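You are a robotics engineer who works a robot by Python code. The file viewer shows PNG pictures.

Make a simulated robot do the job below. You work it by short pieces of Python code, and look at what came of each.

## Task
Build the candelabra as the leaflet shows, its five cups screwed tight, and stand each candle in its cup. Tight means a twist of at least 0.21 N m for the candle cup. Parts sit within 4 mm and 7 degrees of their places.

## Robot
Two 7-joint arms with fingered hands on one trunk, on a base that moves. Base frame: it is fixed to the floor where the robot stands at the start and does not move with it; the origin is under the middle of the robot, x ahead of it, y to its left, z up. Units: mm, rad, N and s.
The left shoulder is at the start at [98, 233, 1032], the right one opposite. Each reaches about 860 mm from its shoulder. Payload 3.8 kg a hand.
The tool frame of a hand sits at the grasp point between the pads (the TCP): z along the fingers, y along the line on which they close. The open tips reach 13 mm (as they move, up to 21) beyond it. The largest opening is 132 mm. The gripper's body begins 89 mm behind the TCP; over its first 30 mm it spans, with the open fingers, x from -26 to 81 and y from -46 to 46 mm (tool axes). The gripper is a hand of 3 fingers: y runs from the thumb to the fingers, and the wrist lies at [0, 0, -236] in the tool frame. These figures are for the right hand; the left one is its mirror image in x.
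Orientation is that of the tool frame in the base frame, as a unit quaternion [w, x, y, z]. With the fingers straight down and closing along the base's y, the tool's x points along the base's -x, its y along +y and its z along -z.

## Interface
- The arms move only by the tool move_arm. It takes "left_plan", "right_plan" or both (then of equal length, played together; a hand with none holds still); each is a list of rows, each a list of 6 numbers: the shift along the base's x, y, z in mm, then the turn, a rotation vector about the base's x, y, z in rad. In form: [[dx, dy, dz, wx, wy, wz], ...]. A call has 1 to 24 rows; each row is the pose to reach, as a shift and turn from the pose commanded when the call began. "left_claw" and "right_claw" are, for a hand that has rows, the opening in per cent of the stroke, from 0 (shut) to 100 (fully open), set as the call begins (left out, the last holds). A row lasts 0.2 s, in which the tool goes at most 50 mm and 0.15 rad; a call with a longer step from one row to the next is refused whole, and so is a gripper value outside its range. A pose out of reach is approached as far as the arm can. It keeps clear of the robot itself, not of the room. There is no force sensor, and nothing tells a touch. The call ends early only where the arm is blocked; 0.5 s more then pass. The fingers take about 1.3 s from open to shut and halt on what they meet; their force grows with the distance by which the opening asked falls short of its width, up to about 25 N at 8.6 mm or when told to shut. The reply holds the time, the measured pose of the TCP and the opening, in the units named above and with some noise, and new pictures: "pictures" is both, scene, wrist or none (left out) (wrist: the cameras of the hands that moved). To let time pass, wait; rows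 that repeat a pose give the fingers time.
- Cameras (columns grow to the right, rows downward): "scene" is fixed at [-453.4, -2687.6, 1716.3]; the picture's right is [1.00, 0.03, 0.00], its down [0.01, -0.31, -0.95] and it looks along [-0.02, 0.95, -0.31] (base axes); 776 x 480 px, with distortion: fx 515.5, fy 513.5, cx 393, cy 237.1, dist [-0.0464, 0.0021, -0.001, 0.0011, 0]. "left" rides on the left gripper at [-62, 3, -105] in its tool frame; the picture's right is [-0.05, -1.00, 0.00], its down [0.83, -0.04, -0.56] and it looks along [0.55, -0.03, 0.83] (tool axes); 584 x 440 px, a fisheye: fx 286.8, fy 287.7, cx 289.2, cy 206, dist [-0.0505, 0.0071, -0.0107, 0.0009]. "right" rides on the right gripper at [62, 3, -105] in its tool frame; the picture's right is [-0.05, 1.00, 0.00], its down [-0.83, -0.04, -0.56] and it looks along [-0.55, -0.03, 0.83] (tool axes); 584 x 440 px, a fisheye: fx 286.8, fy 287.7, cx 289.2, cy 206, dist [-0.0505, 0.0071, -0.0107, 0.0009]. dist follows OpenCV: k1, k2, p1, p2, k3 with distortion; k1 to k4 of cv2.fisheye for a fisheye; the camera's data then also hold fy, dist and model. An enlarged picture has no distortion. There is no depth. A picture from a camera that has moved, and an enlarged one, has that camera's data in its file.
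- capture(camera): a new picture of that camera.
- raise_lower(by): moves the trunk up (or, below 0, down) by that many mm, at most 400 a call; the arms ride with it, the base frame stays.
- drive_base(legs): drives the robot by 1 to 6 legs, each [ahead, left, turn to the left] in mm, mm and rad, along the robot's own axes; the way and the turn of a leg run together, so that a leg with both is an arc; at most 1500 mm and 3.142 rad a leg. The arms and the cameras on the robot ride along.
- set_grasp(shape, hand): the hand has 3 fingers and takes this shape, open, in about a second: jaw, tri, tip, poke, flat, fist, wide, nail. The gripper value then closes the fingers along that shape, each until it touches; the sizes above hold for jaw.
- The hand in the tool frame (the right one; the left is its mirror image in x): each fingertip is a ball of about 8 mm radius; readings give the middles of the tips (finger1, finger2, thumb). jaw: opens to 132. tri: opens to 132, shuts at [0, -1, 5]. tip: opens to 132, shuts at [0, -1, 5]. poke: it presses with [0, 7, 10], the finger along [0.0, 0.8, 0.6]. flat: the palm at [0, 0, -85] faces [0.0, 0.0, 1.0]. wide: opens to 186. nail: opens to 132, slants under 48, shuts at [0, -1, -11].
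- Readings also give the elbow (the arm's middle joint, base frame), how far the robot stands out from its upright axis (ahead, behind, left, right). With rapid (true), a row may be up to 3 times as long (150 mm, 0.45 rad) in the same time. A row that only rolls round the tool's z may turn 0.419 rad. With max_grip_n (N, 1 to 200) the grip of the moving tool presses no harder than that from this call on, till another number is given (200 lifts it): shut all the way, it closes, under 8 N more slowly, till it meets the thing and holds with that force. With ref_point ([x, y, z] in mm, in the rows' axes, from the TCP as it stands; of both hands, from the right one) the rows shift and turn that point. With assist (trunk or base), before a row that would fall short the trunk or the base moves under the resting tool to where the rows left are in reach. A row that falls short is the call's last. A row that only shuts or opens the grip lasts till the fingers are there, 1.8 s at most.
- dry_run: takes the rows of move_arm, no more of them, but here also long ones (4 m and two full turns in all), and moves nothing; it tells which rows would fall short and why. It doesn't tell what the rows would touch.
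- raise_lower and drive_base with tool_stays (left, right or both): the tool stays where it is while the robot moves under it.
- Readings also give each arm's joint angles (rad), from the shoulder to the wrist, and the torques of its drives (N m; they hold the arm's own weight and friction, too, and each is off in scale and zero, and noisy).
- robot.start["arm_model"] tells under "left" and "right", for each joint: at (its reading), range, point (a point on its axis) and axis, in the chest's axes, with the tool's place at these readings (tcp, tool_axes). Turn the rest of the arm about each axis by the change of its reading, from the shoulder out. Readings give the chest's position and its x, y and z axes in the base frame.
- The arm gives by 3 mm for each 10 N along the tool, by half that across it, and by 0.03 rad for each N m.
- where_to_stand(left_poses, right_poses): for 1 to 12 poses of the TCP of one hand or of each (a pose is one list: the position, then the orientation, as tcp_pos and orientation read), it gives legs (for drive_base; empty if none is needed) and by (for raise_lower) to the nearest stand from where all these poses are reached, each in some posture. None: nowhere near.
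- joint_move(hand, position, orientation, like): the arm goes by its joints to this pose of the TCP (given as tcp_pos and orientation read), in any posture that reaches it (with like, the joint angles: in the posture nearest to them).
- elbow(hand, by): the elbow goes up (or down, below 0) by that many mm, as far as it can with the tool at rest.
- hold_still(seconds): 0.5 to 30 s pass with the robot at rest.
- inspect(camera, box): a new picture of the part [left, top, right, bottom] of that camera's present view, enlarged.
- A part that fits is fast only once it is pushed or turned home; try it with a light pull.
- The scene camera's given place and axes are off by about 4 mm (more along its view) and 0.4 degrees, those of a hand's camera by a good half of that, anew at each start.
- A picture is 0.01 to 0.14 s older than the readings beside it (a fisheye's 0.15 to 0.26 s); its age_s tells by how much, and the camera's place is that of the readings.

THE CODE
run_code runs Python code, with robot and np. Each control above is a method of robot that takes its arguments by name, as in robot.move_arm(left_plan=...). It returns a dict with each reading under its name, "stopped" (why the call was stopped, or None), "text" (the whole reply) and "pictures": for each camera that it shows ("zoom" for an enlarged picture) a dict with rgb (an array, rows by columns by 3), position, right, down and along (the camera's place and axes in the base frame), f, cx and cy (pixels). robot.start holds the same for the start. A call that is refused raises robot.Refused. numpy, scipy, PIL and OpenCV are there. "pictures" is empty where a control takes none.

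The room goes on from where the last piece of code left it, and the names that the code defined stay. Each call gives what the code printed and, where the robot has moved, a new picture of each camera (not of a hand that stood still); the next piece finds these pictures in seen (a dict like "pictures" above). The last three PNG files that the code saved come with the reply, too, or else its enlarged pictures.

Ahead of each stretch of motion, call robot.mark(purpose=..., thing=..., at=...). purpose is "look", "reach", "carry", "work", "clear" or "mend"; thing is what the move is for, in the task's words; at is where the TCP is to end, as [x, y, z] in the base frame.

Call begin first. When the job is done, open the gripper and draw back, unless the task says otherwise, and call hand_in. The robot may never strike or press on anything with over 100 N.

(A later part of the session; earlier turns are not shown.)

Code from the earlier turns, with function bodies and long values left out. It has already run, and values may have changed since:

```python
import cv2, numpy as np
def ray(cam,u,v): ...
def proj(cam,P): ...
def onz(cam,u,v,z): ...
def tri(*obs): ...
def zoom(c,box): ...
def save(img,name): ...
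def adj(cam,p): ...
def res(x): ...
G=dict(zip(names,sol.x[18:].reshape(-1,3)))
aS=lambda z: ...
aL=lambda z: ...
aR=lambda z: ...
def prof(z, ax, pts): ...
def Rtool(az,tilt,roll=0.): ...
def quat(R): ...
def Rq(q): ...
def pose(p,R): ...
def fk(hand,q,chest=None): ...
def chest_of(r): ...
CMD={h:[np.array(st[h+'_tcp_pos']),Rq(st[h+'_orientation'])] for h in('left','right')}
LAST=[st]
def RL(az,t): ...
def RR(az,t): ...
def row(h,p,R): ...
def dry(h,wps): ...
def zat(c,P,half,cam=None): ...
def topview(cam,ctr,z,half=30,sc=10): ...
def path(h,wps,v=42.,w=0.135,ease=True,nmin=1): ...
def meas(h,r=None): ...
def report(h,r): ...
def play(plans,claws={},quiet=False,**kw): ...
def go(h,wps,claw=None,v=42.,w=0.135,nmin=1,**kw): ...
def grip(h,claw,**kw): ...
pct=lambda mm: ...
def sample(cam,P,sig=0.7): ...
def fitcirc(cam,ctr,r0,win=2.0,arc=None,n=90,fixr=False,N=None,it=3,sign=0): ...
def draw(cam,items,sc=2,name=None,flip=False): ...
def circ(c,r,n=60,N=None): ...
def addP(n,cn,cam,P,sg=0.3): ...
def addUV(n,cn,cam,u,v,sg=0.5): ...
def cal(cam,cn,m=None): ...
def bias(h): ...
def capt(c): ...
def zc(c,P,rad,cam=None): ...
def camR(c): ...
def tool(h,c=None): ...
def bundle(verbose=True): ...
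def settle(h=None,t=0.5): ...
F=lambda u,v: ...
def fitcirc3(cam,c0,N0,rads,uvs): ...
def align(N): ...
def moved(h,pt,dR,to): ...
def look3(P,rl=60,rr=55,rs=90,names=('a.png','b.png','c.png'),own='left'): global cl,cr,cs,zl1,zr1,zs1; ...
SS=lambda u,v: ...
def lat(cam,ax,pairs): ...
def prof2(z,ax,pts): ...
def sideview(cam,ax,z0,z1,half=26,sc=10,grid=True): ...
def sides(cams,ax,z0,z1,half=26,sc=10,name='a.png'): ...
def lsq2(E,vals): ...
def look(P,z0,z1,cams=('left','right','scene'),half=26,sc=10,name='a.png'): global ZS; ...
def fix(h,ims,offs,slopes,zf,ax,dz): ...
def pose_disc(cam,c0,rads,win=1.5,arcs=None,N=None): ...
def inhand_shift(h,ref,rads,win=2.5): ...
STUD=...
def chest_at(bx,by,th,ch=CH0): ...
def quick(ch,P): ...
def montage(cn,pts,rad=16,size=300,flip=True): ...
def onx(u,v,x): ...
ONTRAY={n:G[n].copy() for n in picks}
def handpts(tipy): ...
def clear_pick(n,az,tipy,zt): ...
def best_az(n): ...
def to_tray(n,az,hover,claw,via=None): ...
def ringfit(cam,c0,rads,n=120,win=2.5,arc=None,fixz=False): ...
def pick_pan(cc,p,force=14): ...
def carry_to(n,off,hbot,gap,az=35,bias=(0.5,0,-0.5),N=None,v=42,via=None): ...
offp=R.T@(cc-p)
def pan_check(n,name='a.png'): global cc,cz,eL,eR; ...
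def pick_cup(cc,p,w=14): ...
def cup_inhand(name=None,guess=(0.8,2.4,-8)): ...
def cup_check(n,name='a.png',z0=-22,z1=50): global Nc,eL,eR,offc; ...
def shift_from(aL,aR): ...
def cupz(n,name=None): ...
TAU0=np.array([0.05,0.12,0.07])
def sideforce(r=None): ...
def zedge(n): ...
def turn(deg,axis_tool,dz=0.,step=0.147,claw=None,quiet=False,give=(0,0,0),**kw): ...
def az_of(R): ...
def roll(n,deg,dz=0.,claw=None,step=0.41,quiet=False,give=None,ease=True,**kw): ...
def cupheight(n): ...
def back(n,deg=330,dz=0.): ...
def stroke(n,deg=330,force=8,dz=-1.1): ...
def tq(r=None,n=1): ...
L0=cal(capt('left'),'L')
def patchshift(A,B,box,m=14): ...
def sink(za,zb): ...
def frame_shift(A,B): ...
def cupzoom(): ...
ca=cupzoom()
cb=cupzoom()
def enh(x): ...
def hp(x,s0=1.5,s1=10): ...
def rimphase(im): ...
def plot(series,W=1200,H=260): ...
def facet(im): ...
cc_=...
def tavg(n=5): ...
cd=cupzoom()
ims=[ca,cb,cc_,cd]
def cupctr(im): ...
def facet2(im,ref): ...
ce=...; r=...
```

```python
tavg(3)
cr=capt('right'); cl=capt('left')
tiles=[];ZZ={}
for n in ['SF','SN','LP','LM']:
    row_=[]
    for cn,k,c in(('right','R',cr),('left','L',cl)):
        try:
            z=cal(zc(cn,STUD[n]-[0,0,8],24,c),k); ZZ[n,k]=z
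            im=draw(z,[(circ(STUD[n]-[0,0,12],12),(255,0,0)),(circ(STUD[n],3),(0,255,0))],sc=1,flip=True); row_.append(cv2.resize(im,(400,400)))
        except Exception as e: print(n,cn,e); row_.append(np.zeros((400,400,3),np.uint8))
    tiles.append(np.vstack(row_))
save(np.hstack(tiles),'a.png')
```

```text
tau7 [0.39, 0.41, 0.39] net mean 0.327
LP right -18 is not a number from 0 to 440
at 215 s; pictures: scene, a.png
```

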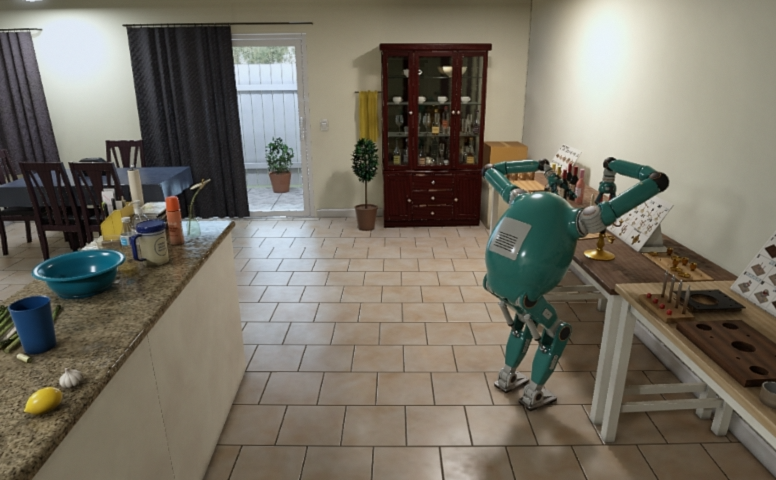

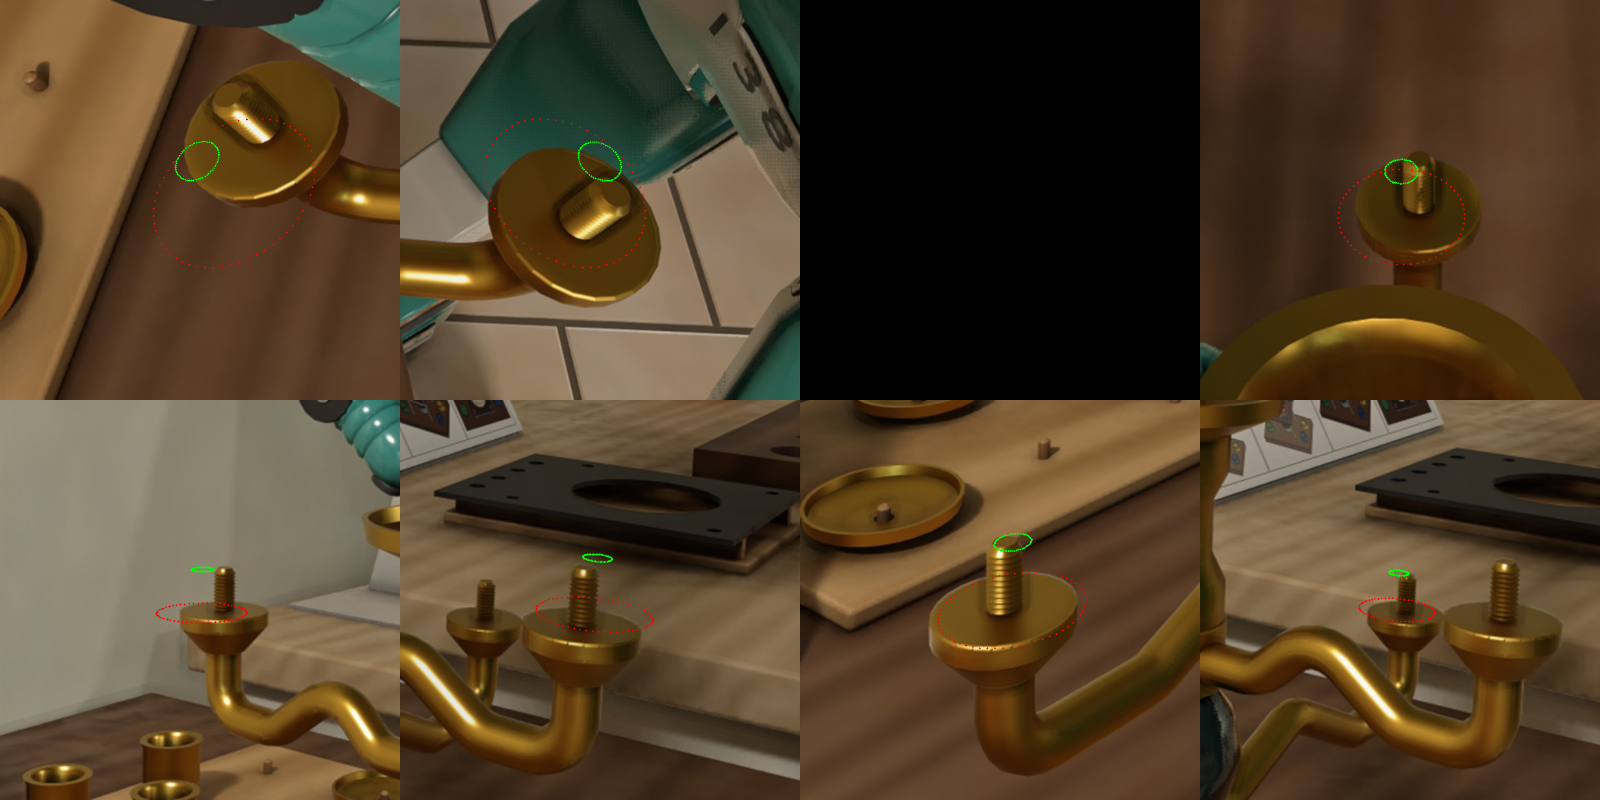

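```python
def U(u,v,s=400): return (583-(u+.5)*584/s+.5, 583-(v+.5)*584/s+.5)
obs={'SF':((231,95),(224,168)),'SN':((216,199),(184,168)),'LM':((219,160),(207,177))}
for n,(a,b) in obs.items():
    print(n,'right on z',onz(ZZ[n,'R'],*U(*a),STUD[n][2]).round(1) if True else 0)
```

```text
SF right on z [ 657.8 -137.5  966.1]
SN right on z [ 477.4 -133.   966.2]
LM right on z [ 572.4 -266.6  915.9]
at 215 s; pictures: none, as the robot has not moved
```

```python
for n,(a,b) in obs.items():
    print(n,tri((ZZ[n,'R'],*U(*a)),(ZZ[n,'L'],*U(*b))))
print('LP',onz(ZZ['LP','L'],*U(204,145),916))
import types,os,glob
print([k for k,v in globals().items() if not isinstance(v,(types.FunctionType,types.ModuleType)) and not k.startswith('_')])
print(os.getcwd(), sorted(glob.glob('*.png'))[:200])
```

```text
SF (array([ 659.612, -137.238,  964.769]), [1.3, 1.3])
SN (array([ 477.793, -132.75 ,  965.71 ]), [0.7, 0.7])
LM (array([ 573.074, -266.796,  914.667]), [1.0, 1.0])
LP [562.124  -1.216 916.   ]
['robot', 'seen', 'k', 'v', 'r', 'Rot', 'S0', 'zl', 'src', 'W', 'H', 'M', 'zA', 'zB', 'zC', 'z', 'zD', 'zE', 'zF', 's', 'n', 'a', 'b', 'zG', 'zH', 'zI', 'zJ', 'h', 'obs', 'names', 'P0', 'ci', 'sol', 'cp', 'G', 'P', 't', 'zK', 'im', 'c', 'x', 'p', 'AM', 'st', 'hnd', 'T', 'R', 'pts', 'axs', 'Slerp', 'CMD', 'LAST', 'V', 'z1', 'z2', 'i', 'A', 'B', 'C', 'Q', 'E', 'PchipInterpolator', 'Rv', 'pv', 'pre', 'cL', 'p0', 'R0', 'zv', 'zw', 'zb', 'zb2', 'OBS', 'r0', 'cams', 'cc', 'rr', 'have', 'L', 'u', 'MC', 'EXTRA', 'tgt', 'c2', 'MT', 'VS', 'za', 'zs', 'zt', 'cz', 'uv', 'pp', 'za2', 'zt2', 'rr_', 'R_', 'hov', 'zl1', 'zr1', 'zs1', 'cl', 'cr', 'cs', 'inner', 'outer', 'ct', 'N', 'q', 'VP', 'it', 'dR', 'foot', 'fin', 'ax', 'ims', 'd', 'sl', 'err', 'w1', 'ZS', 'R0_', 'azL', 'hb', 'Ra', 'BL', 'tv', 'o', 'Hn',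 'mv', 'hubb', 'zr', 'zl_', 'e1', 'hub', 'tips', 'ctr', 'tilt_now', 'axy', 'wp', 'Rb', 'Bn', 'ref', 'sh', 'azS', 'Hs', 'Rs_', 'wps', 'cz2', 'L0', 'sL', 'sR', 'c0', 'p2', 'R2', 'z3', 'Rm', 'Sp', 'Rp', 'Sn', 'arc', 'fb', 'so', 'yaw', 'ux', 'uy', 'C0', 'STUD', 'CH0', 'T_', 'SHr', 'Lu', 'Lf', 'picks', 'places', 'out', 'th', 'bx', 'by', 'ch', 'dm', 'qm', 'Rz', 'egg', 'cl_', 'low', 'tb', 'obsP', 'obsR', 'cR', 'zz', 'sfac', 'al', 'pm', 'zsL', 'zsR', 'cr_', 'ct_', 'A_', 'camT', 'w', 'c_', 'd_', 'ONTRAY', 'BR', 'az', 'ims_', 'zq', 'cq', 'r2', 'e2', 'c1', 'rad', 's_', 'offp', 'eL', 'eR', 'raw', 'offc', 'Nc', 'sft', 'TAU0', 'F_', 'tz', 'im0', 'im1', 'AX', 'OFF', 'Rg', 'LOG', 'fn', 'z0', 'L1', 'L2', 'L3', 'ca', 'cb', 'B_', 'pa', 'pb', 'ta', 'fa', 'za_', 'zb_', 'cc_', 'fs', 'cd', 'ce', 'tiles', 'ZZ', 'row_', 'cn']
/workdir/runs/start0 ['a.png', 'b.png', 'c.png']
at 215 s; pictures: none, as the robot has not moved
```

```python
pics={k:v for k,v in globals().items() if isinstance(v,dict) and 'rgb' in v}
print(list(pics))
T_=[]
for k,v in pics.items():
    im=cv2.resize(np.ascontiguousarray(v['rgb']),(220,220),interpolation=cv2.INTER_AREA); cv2.putText(im,k,(4,18),0,0.6,(255,255,0),2); T_.append(im)
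while len(T_)%8: T_.append(np.zeros((220,220,3),np.uint8))
save(np.vstack([np.hstack(T_[i:i+8]) for i in range(0,len(T_),8)]),'a.png')
```

```text
['zl', 'zA', 'zB', 'zC', 'z', 'zD', 'zE', 'zF', 'zG', 'zH', 'zI', 'zJ', 'zK', 'c', 'cL', 'zv', 'zw', 'zb2', 'zs', 'zt', 'cz', 'za2', 'zt2', 'zl1', 'zr1', 'zs1', 'cl', 'cr', 'cs', 'zr', 'zl_', 'cz2', 'L0', 'z3', 'cR', 'zz', 'ct_', 'camT', 'zq', 'cq', 'L1', 'L2', 'L3']
at 215 s; pictures: a.png
```

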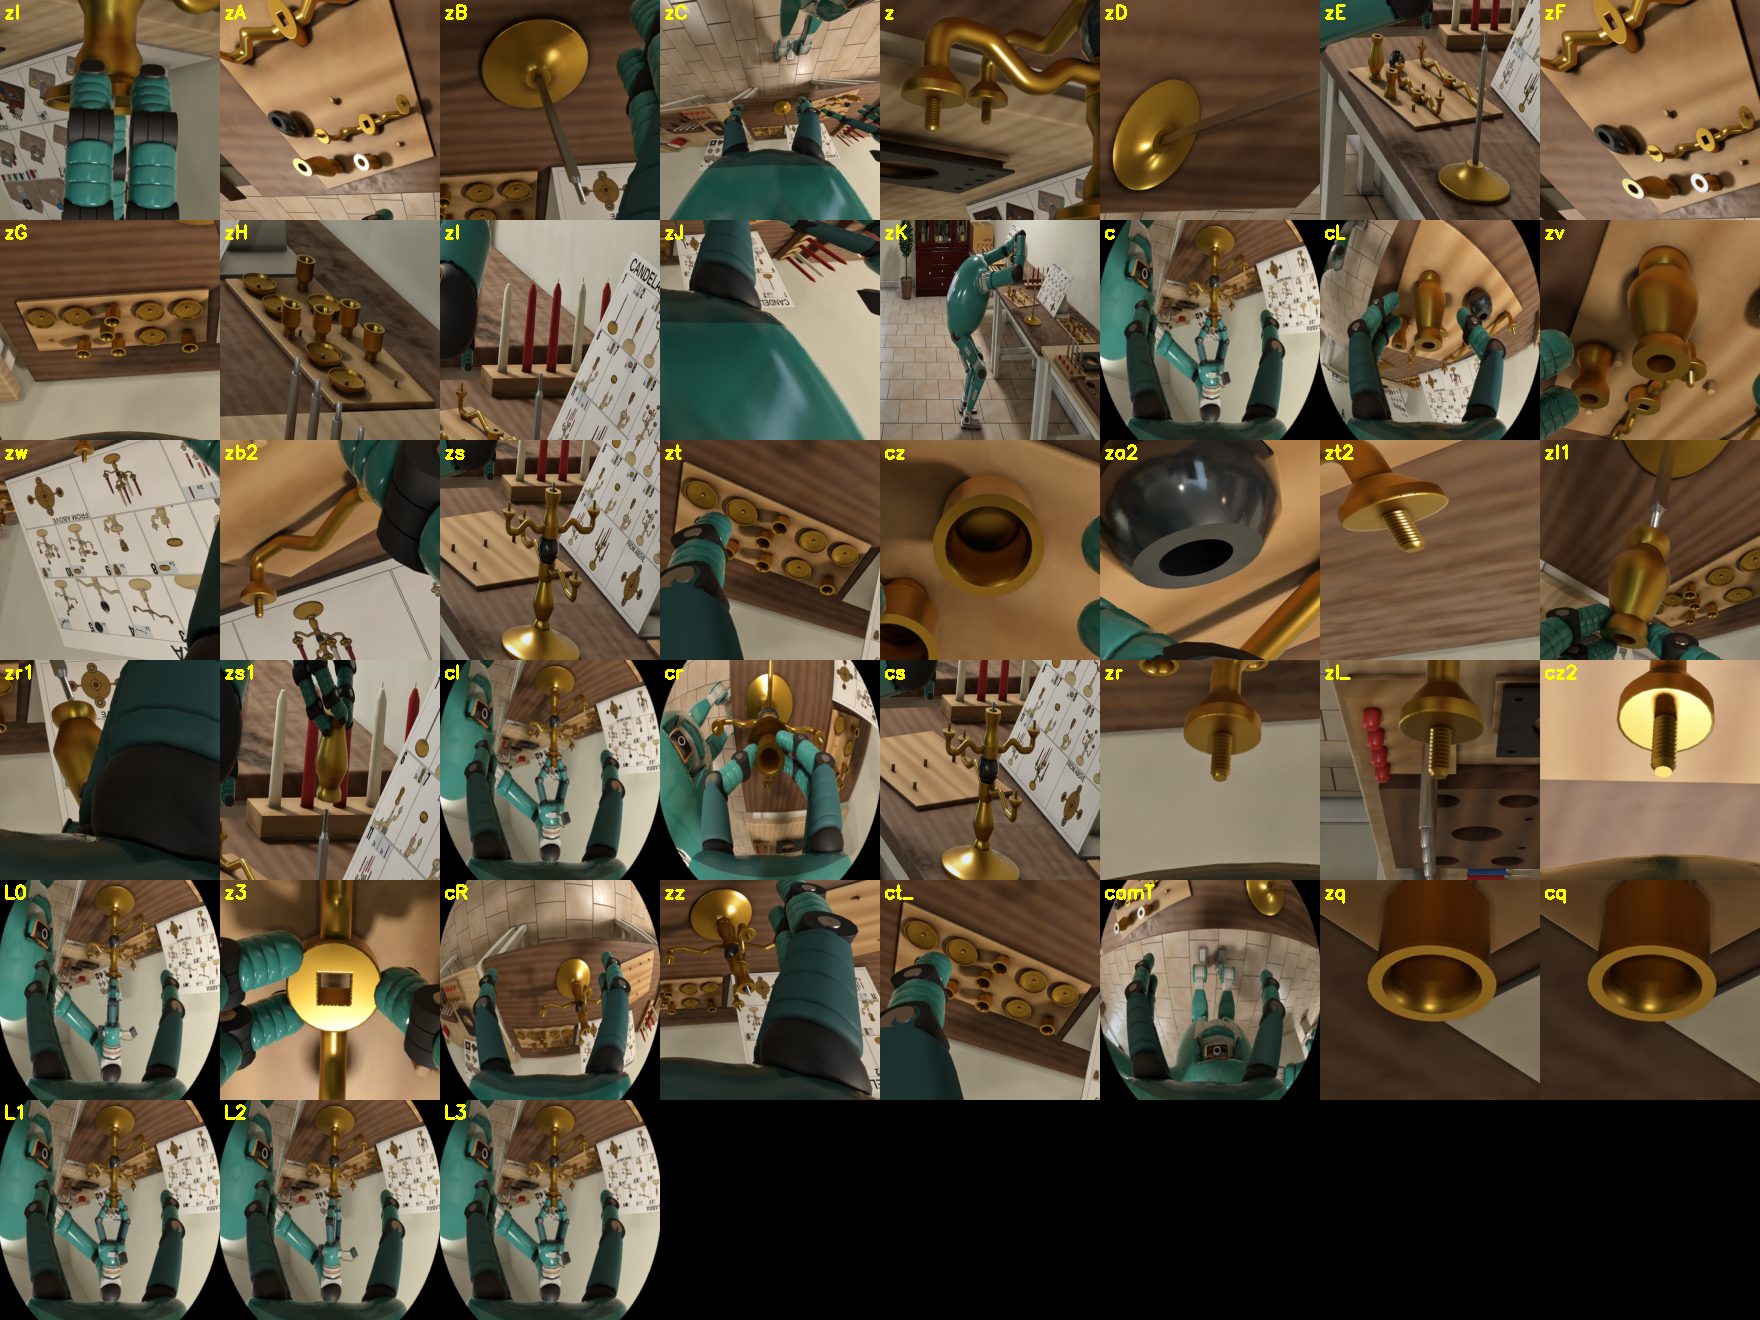

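```python
STUD['SF']=np.array([658.9,-135.8,965.8]); STUD['SN']=np.array([478.1,-131.4,966.0]); STUD['LP']=np.array([563.3,-2.8,916.]); STUD['LM']=np.array([573.5,-264.6,915.7])
for n in ONTRAY: print(n,G[n].round(0),best_az(n))
p0,R0_=CMD['right']; az=best_az('pan4')[0]
robot.mark(purpose='clear',thing='centre candle cup',at=[568,-133,1055])
grip('right',pct(46),quiet=True)
robot.mark(purpose='reach',thing='pan for the long arm end',at=[float(G['pan4'][0]),float(G['pan4'][1]),812])
via=[(p0+[0,0,32],RR(az_of(R0_)+8,0)),(p0+[45,-45,52],RR(az_of(R0_)+32,0)),(np.array([760,-340,980.]),RR(az-32,0))]
r=to_tray('pan4',az,812,68,via=via)
c,p,R=settle('right')
cz=cal(zc('right',G['pan4'],45,c),'R'); cc,s_=ringfit(cz,np.r_[G['pan4'][:2],779.3],[28,26.5]); print(cc,s_)
draw(cz,[(circ(cc,28),(255,0,0)),(circ(cc,26.5),(255,0,0))],name='a.png',flip=True);
```

```text
pan1 [ 849. -147.  775.] (60, np.float64(8.745875858482492))
pan3 [ 861. -362.  775.] (40, np.float64(9.04509716845427))
pan4 [ 865. -434.  775.] (55, np.float64(8.280299860286554))
pan5 [ 937. -214.  779.] (45, np.float64(10.218099212286173))
cup2 [ 886. -305.  806.] (35, np.float64(12.079518866439034))
cup3 [ 941. -286.  806.] (35, np.float64(8.720714133543392))
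cup4 [ 945. -358.  806.] (40, np.float64(7.490566724245895))
cup5 [ 935. -141.  806.] (60, np.float64(8.731624756876073))
right t 221.4 stopped None tcp [ 869.1 -433.5  810.2] err [ 3.1  1.  -1.8] rot err deg [ 0.15 -0.05 -0.08] w 67.2
   tips [[12.1, 41.7, 5.1], [-12.0, 41.4, 4.9], [1.3, -42.9, 4.5]] q [1.744, 1.88, -1.374, 1.686, 1.813, -1.36, -1.723] tau [7.97, 7.82, 6.74, -1.27, -0.03, 0.13, 0.12]
right true [ 867.66 -433.87  810.52] err [ 1.65  0.66 -1.48] rot [ 0.07 -0.09 -0.09] w 67.2 [[12.1, 41.7, 5.1], [-12.0, 41.4, 4.9], [1.3, -42.9, 4.5]] tau [8.1, 8.03, 6.59, -1.48, 0.01, 0.05, 0.07]
[ 864.473 -434.351  779.194] 1.3177545424955366
at 222 s; pictures: scene, right, a.png
```

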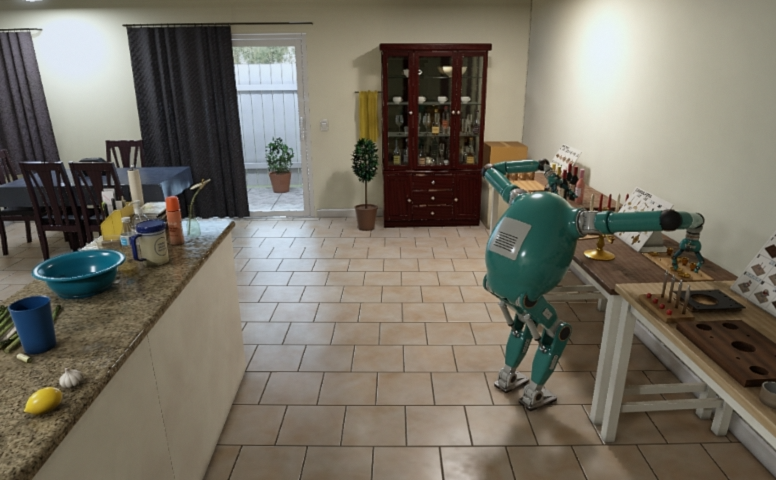

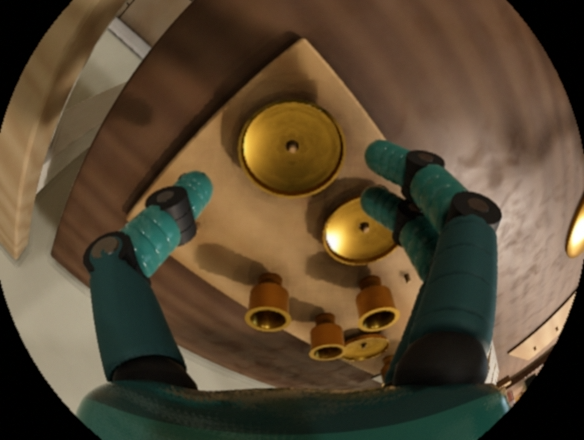

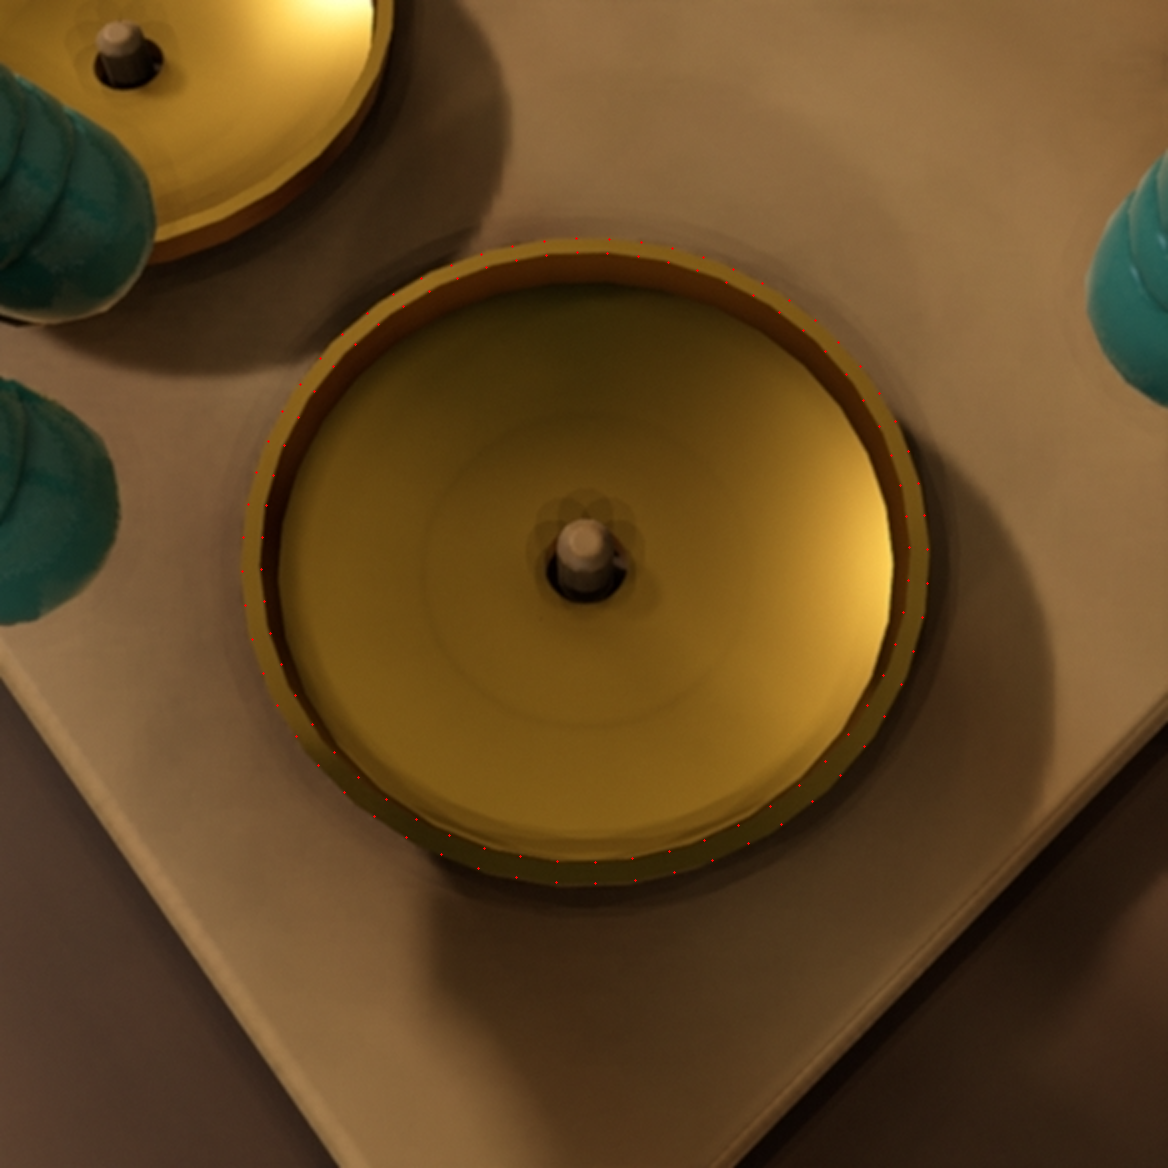

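```python
def pick_pan2(n,cc,p,force=14):
    global offp
    Rg=CMD['right'][1]
    tgt=np.array([cc[0],cc[1],cc[2]+2.4])-Rg@np.array([0,0.4,0]); e=p-CMD['right'][0]
    go('right',[(tgt-0.5*e,Rg)],v=13,quiet=True)
    c=capt('right'); p2,R2=tool('right',c); cz=cal(zc('right',cc,36,c),'R'); c2,s_=ringfit(cz,cc,[28,26.5],win=2)
    o=R2.T@(c2-p2); print('before closing, pan in hand',o.round(2))
    d=R2@(o-np.array([0.3,0.6,2.6]))
    if np.linalg.norm(d)<1.0: d=d*0
    play({'right':[(CMD['right'][0]+d,Rg)]},{'right':0},max_grip_n=force,quiet=True)
    robot.mark(purpose='carry',thing='pan',at=[float(x) for x in CMD['right'][0]+[0,0,22]])
    r=go('right',[(CMD['right'][0]+[0,0,22],Rg)],v=11)
    c=capt('right'); p2,R2=tool('right',c); g=p2+R2@np.array([1,2,3]); cz=cal(zc('right',g,36,c),'R')
    c0,_=ringfit(cz,g,[28,26.5],win=3); ct,N,e=pose_disc(cz,c0,[28,26.5],win=0.8)
    offp=R2.T@(ct-p2); print('in hand',offp.round(2),'axis',(R2.T@N).round(3),'e %.2f'%e)
    draw(cz,[(circ(ct,28,60,N),(255,0,0)),(circ(ct,26.5,60,N),(255,0,0))],name='a.png',flip=True,sc=1)
    del ONTRAY[n]; return R2.T@N
Np=pick_pan2('pan4',cc,p)
```

```text
before closing, pan in hand [-1.4  -0.23  6.25]
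right t 224.6 stopped None tcp [ 865.8 -435.3  799.5] err [ 0.2 -1.3 -1.2] rot err deg [ 0.05 -0.1  -0.23] w 33.6
   tips [[12.2, 27.6, 4.0], [-12.5, 26.3, 4.9], [0.0, -24.2, 3.8]] q [1.71, 1.88, -1.367, 1.695, 1.81, -1.33, -1.721] tau [7.76, 7.91, 6.55, -1.61, 0.03, 0.02, 0.05]
in hand [3.49 3.72 4.21] axis [-0.007 -0.008 -1.   ] e 0.48
at 225 s; pictures: scene, right, a.png
```

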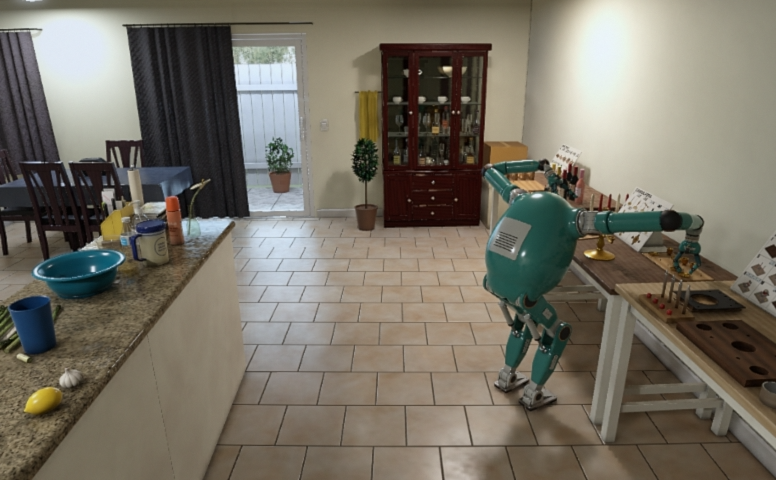

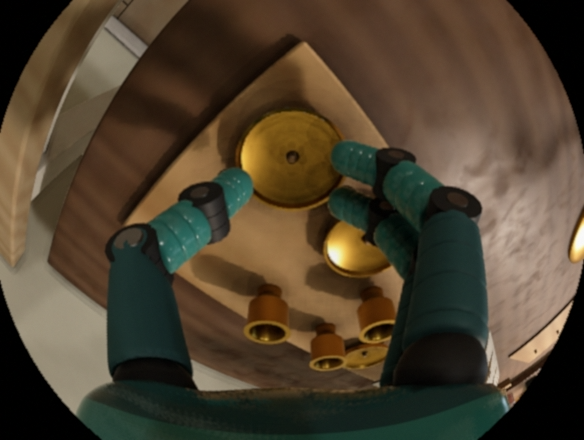

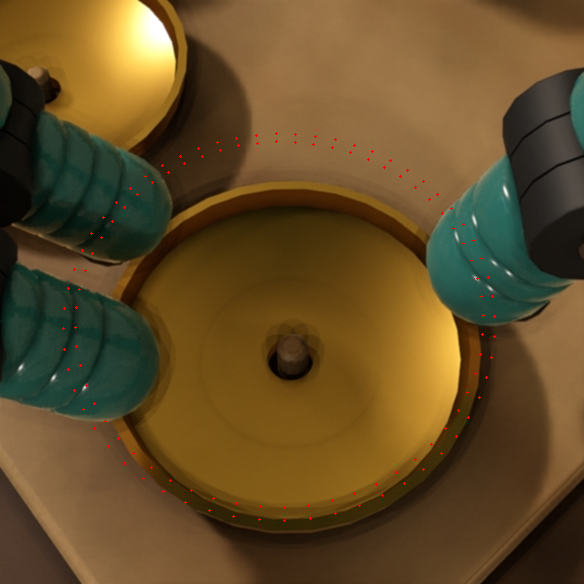

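```python
ONTRAY['pan4']=G['pan4']
robot.mark(purpose='mend',thing='pan for the long arm end',at=[864.5,-434.4,782])
grip('right',pct(68),quiet=True)
c,p,R=settle('right')
cz=cal(zc('right',cc,40,c),'R'); cc,s_=ringfit(cz,cc,[28,26.5]); print(cc,s_,R.T@(cc-p))
draw(cz,[(circ(cc,28),(255,0,0)),(circ(cc,26.5),(255,0,0))],name='b.png',flip=True,sc=1)
Rg=CMD['right'][1]
tgt=np.array([cc[0],cc[1],cc[2]+2.8])-Rg@np.array([0,0.4,0]); mv=tgt-p; print('move',mv)
go('right',[(CMD['right'][0]+mv,Rg)],v=13)
r=grip('right',0,max_grip_n=14)
```

```text
right true [ 866.25 -434.74  801.07] err [ 0.61 -0.75  0.38] rot [-0.03 -0.14 -0.07] w 67.0 [[12.3, 42.5, 5.2], [-12.5, 42.1, 4.9], [-0.1, -42.6, 4.4]] tau [7.77, 8.05, 6.41, -1.62, -0.03, 0.06, 0.06]
[ 864.108 -433.872  779.837] 1.395405708123116 [ 0.536  2.301 21.226]
move [ -1.811   0.642 -18.432]
right t 227.0 stopped None tcp [ 865.3 -431.3  780.6] err [ 1.5  2.1 -1.7] rot err deg [ 0.1   0.05 -0.23] w 67.1
   tips [[12.3, 42.5, 5.2], [-12.5, 42.1, 4.9], [-0.1, -42.6, 4.4]] q [1.681, 1.864, -1.381, 1.702, 1.799, -1.283, -1.709] tau [6.81, 7.46, 6.18, -1.74, 0.09, 0.29, 0.04]
right t 228.3 stopped None tcp [ 865.3 -431.1  781.1] err [ 1.5  2.3 -1.2] rot err deg [ 0.1   0.05 -0.23] w 47.6
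   tips [[11.4, 33.2, 6.7], [-11.3, 29.4, 4.3], [0.0, -34.5, 4.0]] q [1.682, 1.864, -1.381, 1.7, 1.801, -1.285, -1.71] tau [7.17, 7.85, 5.66, -1.56, -0.02, -0.09, 0.02]
at 228 s; pictures: scene, right, b.png
```

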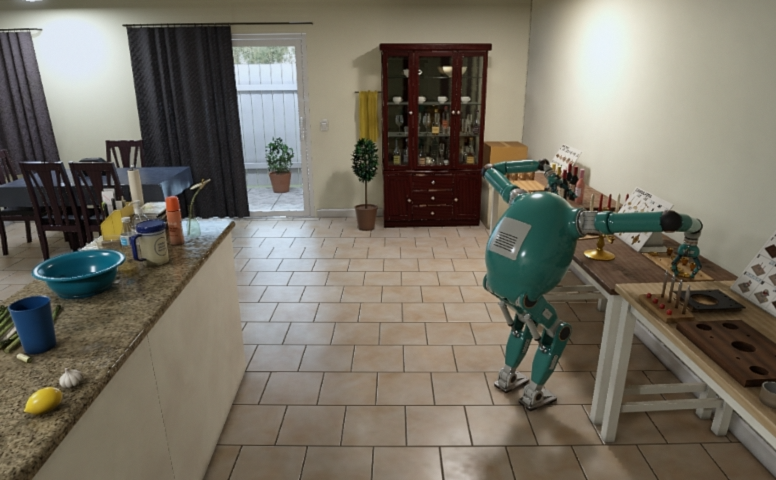

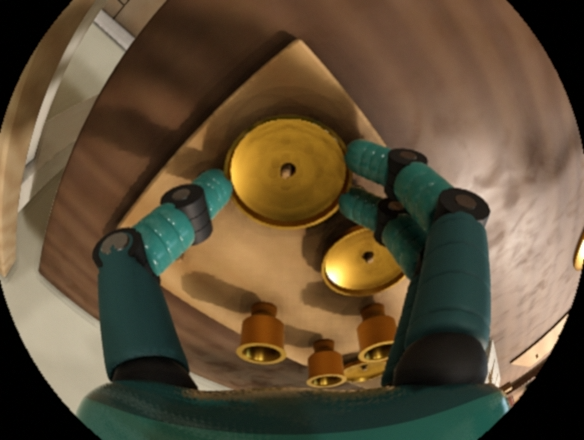

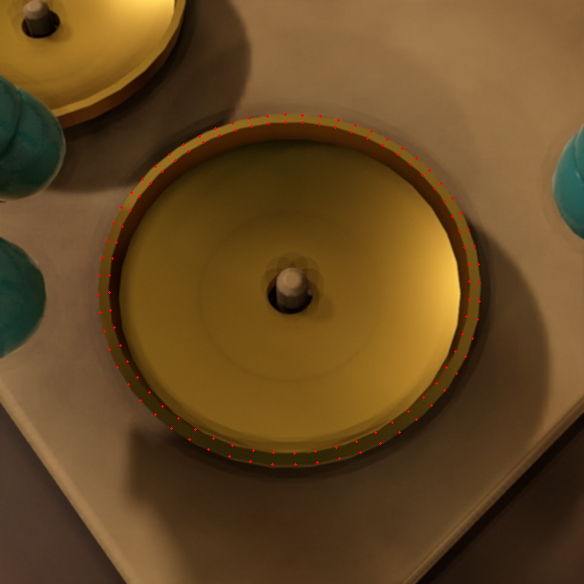

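```python
def pan_inhand(guess=(1,1.5,3),name='a.png'):
    c=capt('right'); p2,R2=tool('right',c); g=p2+R2@np.array(guess,float); cz=cal(zc('right',g,38,c),'R')
    c0,_=ringfit(cz,g,[28,26.5],win=5); ct,N,e=pose_disc(cz,c0,[28,26.5],win=0.8)
    o=R2.T@(ct-p2); print('in hand',o.round(2),'axis',(R2.T@N).round(3),'e %.2f'%e)
    if name: draw(cz,[(circ(ct,28,60,N),(255,0,0)),(circ(ct,26.5,60,N),(255,0,0))],name=name,flip=True,sc=1)
    return o,R2.T@N
robot.mark(purpose='carry',thing='pan for the long arm end',at=[573,-265,935])
r=go('right',[(CMD['right'][0]+[0,0,22],CMD['right'][1])],v=11)
settle(); offp,Np=pan_inhand((3,0.5,2))
```

```text
right t 229.2 stopped None tcp [ 864.4 -432.6  804.3] err [0.6 0.8 0. ] rot err deg [ 0.15 -0.05 -0.23] w 44.9
   tips [[11.9, 30.6, 5.4], [-11.7, 28.1, 5.0], [0.2, -31.4, 4.0]] q [1.705, 1.888, -1.346, 1.709, 1.812, -1.342, -1.71] tau [7.67, 7.68, 6.53, -1.33, 0.09, 0.01, 0.02]
in hand [2.89 0.09 3.38] axis [ 0.011  0.002 -1.   ] e 0.12
at 230 s; pictures: scene, right, a.png
```

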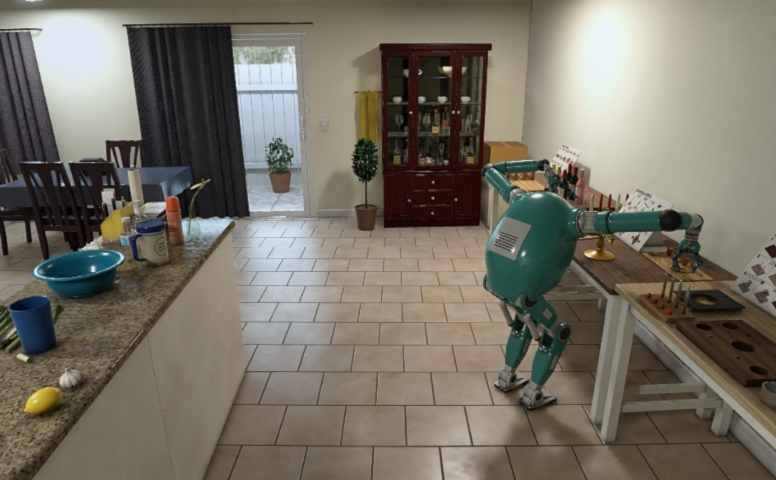

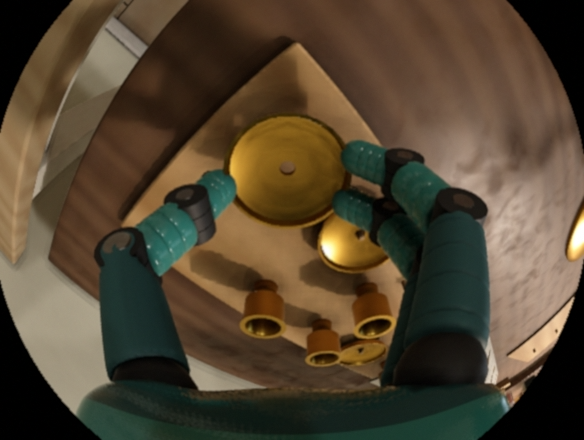

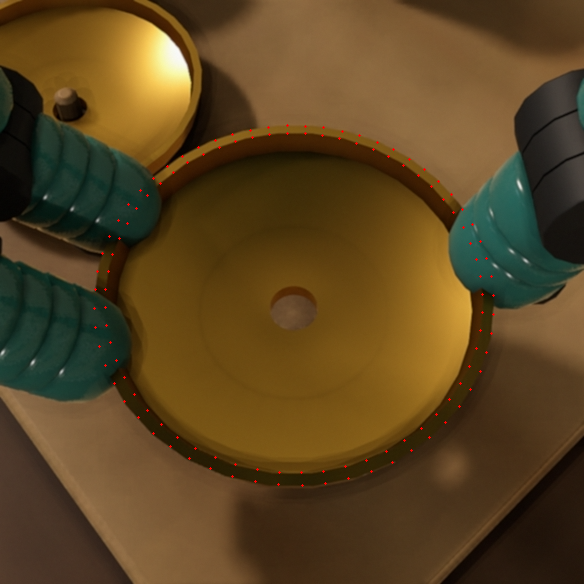

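```python
del ONTRAY['pan4']
def carry2(n,off,hbot,gap,az=35,bias=(0.5,0,-0.5),N=None,v=42,via=None,up=30,rapid=False):
    Rg=RR(az,0)
    if N is not None: Rg=align(Rg@N)@Rg
    tgt=STUD[n]+[0,0,gap+hbot]-Rg@off-np.array(bias)
    p0,R0_=CMD['right']; last=via[-1][0] if via else p0
    d=(last-tgt)[:2]; d/=np.linalg.norm(d)
    wps=[(p0+[-6,0,40],R0_)]+(via or [])+[(np.r_[tgt[:2]+d*70,tgt[2]+up+5],Rg),(np.r_[tgt[:2]+d*6,tgt[2]+22],Rg),(tgt+[0,0,10],Rg)]
    go('right',wps,v=v,quiet=True)
    return go('right',[(tgt,Rg)],v=6)
r=carry2('LM',offp,11,4)
settle('right'); pan_check('LM')
```

```text
right t 233.2 stopped None tcp [ 575.6 -262.6  933.4] err [ 0.2  0.4 -1.2] rot err deg [-0.03  0.11  0.17] w 44.5
   tips [[11.9, 30.6, 5.4], [-11.7, 28.1, 5.0], [0.2, -31.4, 4.0]] q [2.192, 1.555, -1.037, 2.466, 2.131, -1.663, -0.117] tau [9.24, 2.67, 5.09, -3.01, 0.11, 0.0, 0.11]
right true [ 575.32 -262.95  933.9 ] err [-0.1   0.06 -0.68] rot [-0.21  0.09  0.17] w 44.5 [[11.9, 30.6, 5.4], [-11.7, 28.1, 5.0], [0.2, -31.4, 4.0]] tau [8.71, 2.18, 4.44, -2.92, 0.04, 0.11, 0.07]
eL [-0.877 -0.48 ] 12 px/mm; eR [ 0.535 -0.845] 19.2 px/mm pan-stud by own camera [-0.81  0.19 15.28] in hand [2.98 0.33 2.93]
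at 234 s; pictures: scene, right, a.png
```

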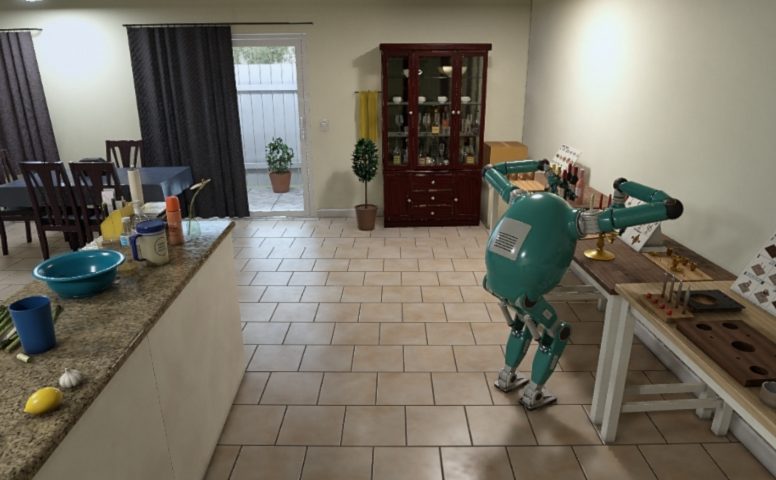

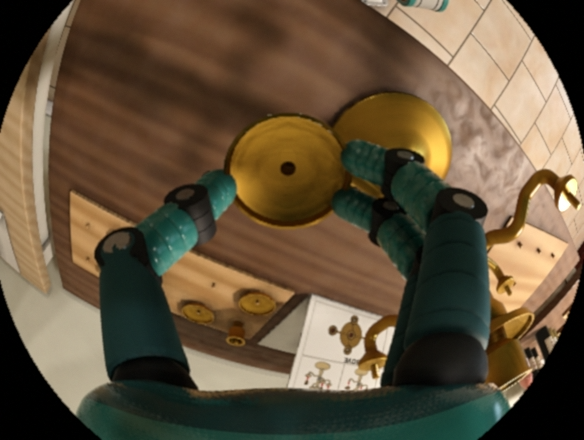

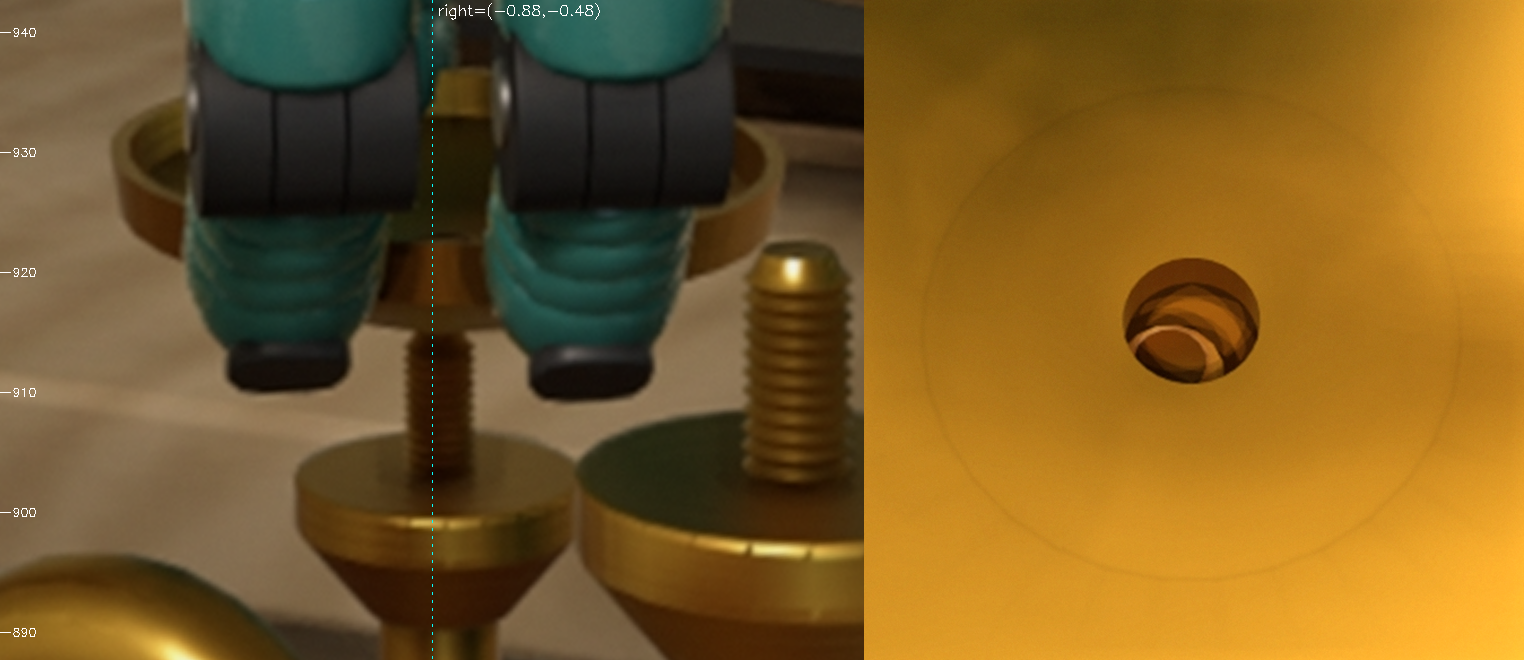

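```python
sft=shift_from(0.83,1.1); print(sft)
p0,Rg=CMD['right']
r=play({'right':[(p0+sft+[0,0,-1],Rg),(p0+sft+[0,0,-3.5],Rg),(p0+sft+[0,0,-7],Rg),(p0+sft+[0,0,-12],Rg),(p0+sft+[0,0,-16.3],Rg)]})
settle('right'); pan_check('LM'); print(sideforce())
```

```text
[0.174 1.412 0.   ]
right t 235.2 stopped None tcp [ 575.6 -260.7  918.1] err [ 0.   0.9 -0.2] rot err deg [0.07 0.14 0.17] w 44.6
   tips [[11.9, 30.6, 5.4], [-12.1, 26.6, 4.5], [0.2, -31.4, 4.0]] q [2.157, 1.546, -1.051, 2.491, 2.086, -1.634, -0.103] tau [8.67, 2.41, 4.6, -3.0, 0.22, 0.05, 0.0]
right true [ 575.67 -261.87  918.61] err [ 0.08 -0.27  0.33] rot [-0.05  0.06  0.17] w 44.6 [[11.9, 30.6, 5.4], [-12.1, 26.6, 4.5], [0.2, -31.4, 4.0]] tau [8.53, 2.79, 4.61, -2.54, 0.05, 0.11, 0.08]
eL [-0.877 -0.48 ] 12 px/mm; eR [ 0.535 -0.845] 19.1 px/mm pan-stud by own camera [-0.33  1.29 -0.18] in hand [2.87 0.26 3.1 ]
(array([-0.02 ,  0.035,  0.   ]), np.float64(0.009999999999999995))
at 236 s; pictures: scene, right, a.png
```

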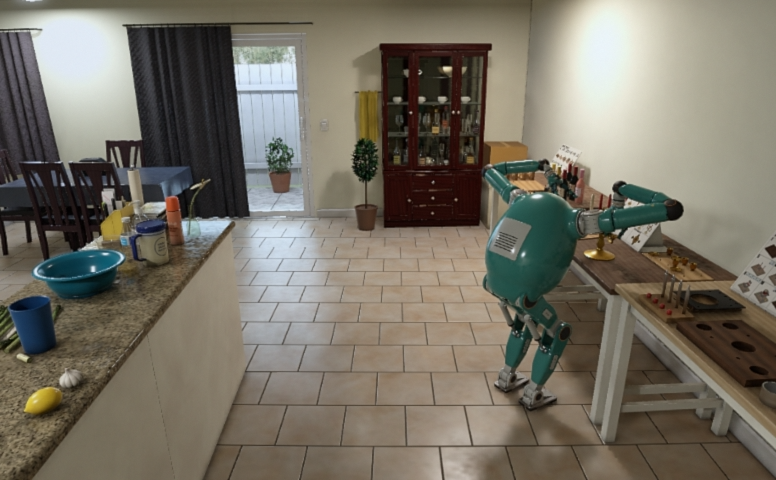

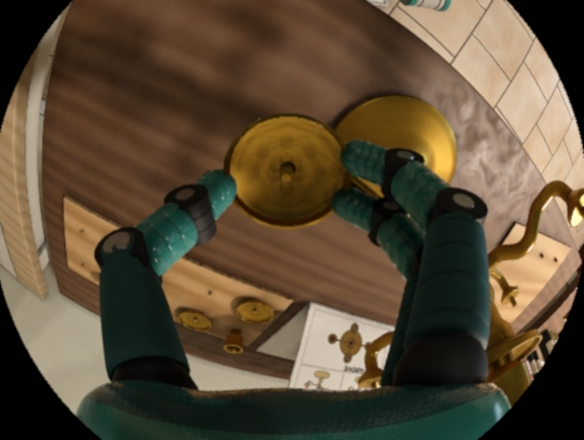

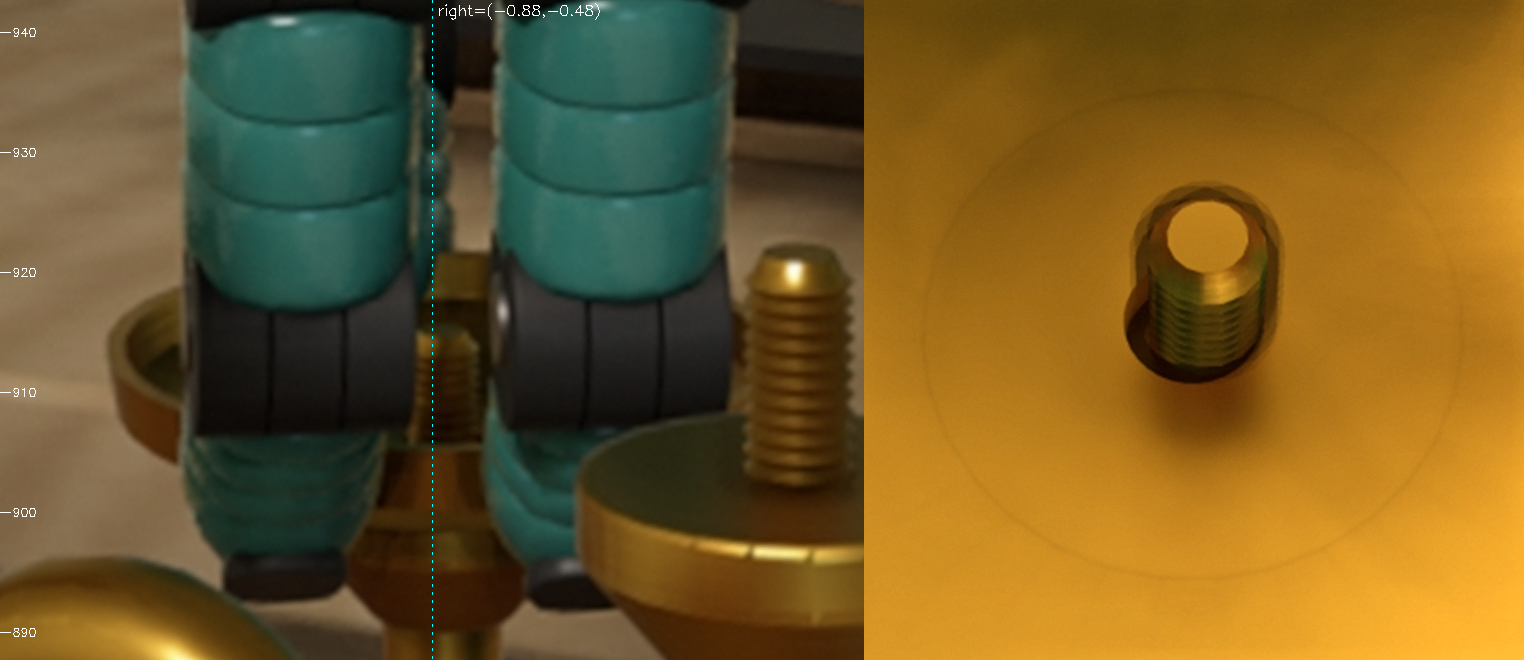

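```python
def leave_and_fetch(n,thing,open_mm,lift,via=None,hover=812,claw=68,dz=-0.7,rads=[28,26.5],zr=779.3):
    global c,p,R,cz,cc
    p0,Rg=CMD['right']; az=best_az(n)[0]
    robot.mark(purpose='clear',thing=thing,at=[float(x) for x in p0+[0,0,lift]])
    play({'right':[(p0+[0,0,dz],Rg)]*2},{'right':pct(open_mm)},quiet=True)
    robot.mark(purpose='reach',thing='pan' if n[0]=='p' else 'candle cup',at=[float(G[n][0]),float(G[n][1]),hover])
    r=to_tray(n,az,hover,claw,via=[(p0+[0,0,lift],Rg)]+(via or []))
    c,p,R=settle('right')
    cz=cal(zc('right',np.r_[G[n][:2],zr],45,c),'R'); cc,s_=ringfit(cz,np.r_[G[n][:2],zr],rads); print(cc,s_)
    draw(cz,[(circ(cc,x),(255,0,0)) for x in rads],name='a.png',flip=True,sc=1)
SEAT={'LM':CMD['right'][0]+CMD['right'][1]@offp}; print(SEAT)
leave_and_fetch('pan5','pan on the long arm end',66,28,via=[(np.array([650,-262,968.]),RR(37,0)),(np.array([860,-225,915.]),RR(43,0))])
zl=cal(zc('left',STUD['LM'],40),'L'); a,_,_=sideview(zl,STUD['LM'],888,943,36,10); save(a,'b.png')
```

```text
{'LM': array([ 573.174, -263.188,  914.9  ])}
right t 240.1 stopped None tcp [ 938.3 -215.2  811.8] err [ 0.6  0.  -0.2] rot err deg [ 0.04 -0.11  0.03] w 66.7
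   tips [[11.8, 40.4, 4.0], [-10.9, 42.2, 5.7], [0.7, -42.6, 3.9]] q [1.862, 1.178, -1.189, 1.077, 1.59, -1.597, -1.435] tau [16.0, 7.76, 6.0, -0.2, -0.03, 0.18, 0.1]
right true [ 938.99 -217.26  812.36] err [ 1.3  -2.01  0.36] rot [-0.09 -0.28 -0.17] w 66.7 [[11.8, 40.4, 4.0], [-10.9, 42.2, 5.7], [0.7, -42.6, 3.9]] tau [16.35, 7.47, 5.94, -0.1, 0.03, 0.05, 0.1]
[ 936.837 -216.276  779.058] 1.5426418940156559
at 241 s; pictures: scene, right, a.png, b.png
```

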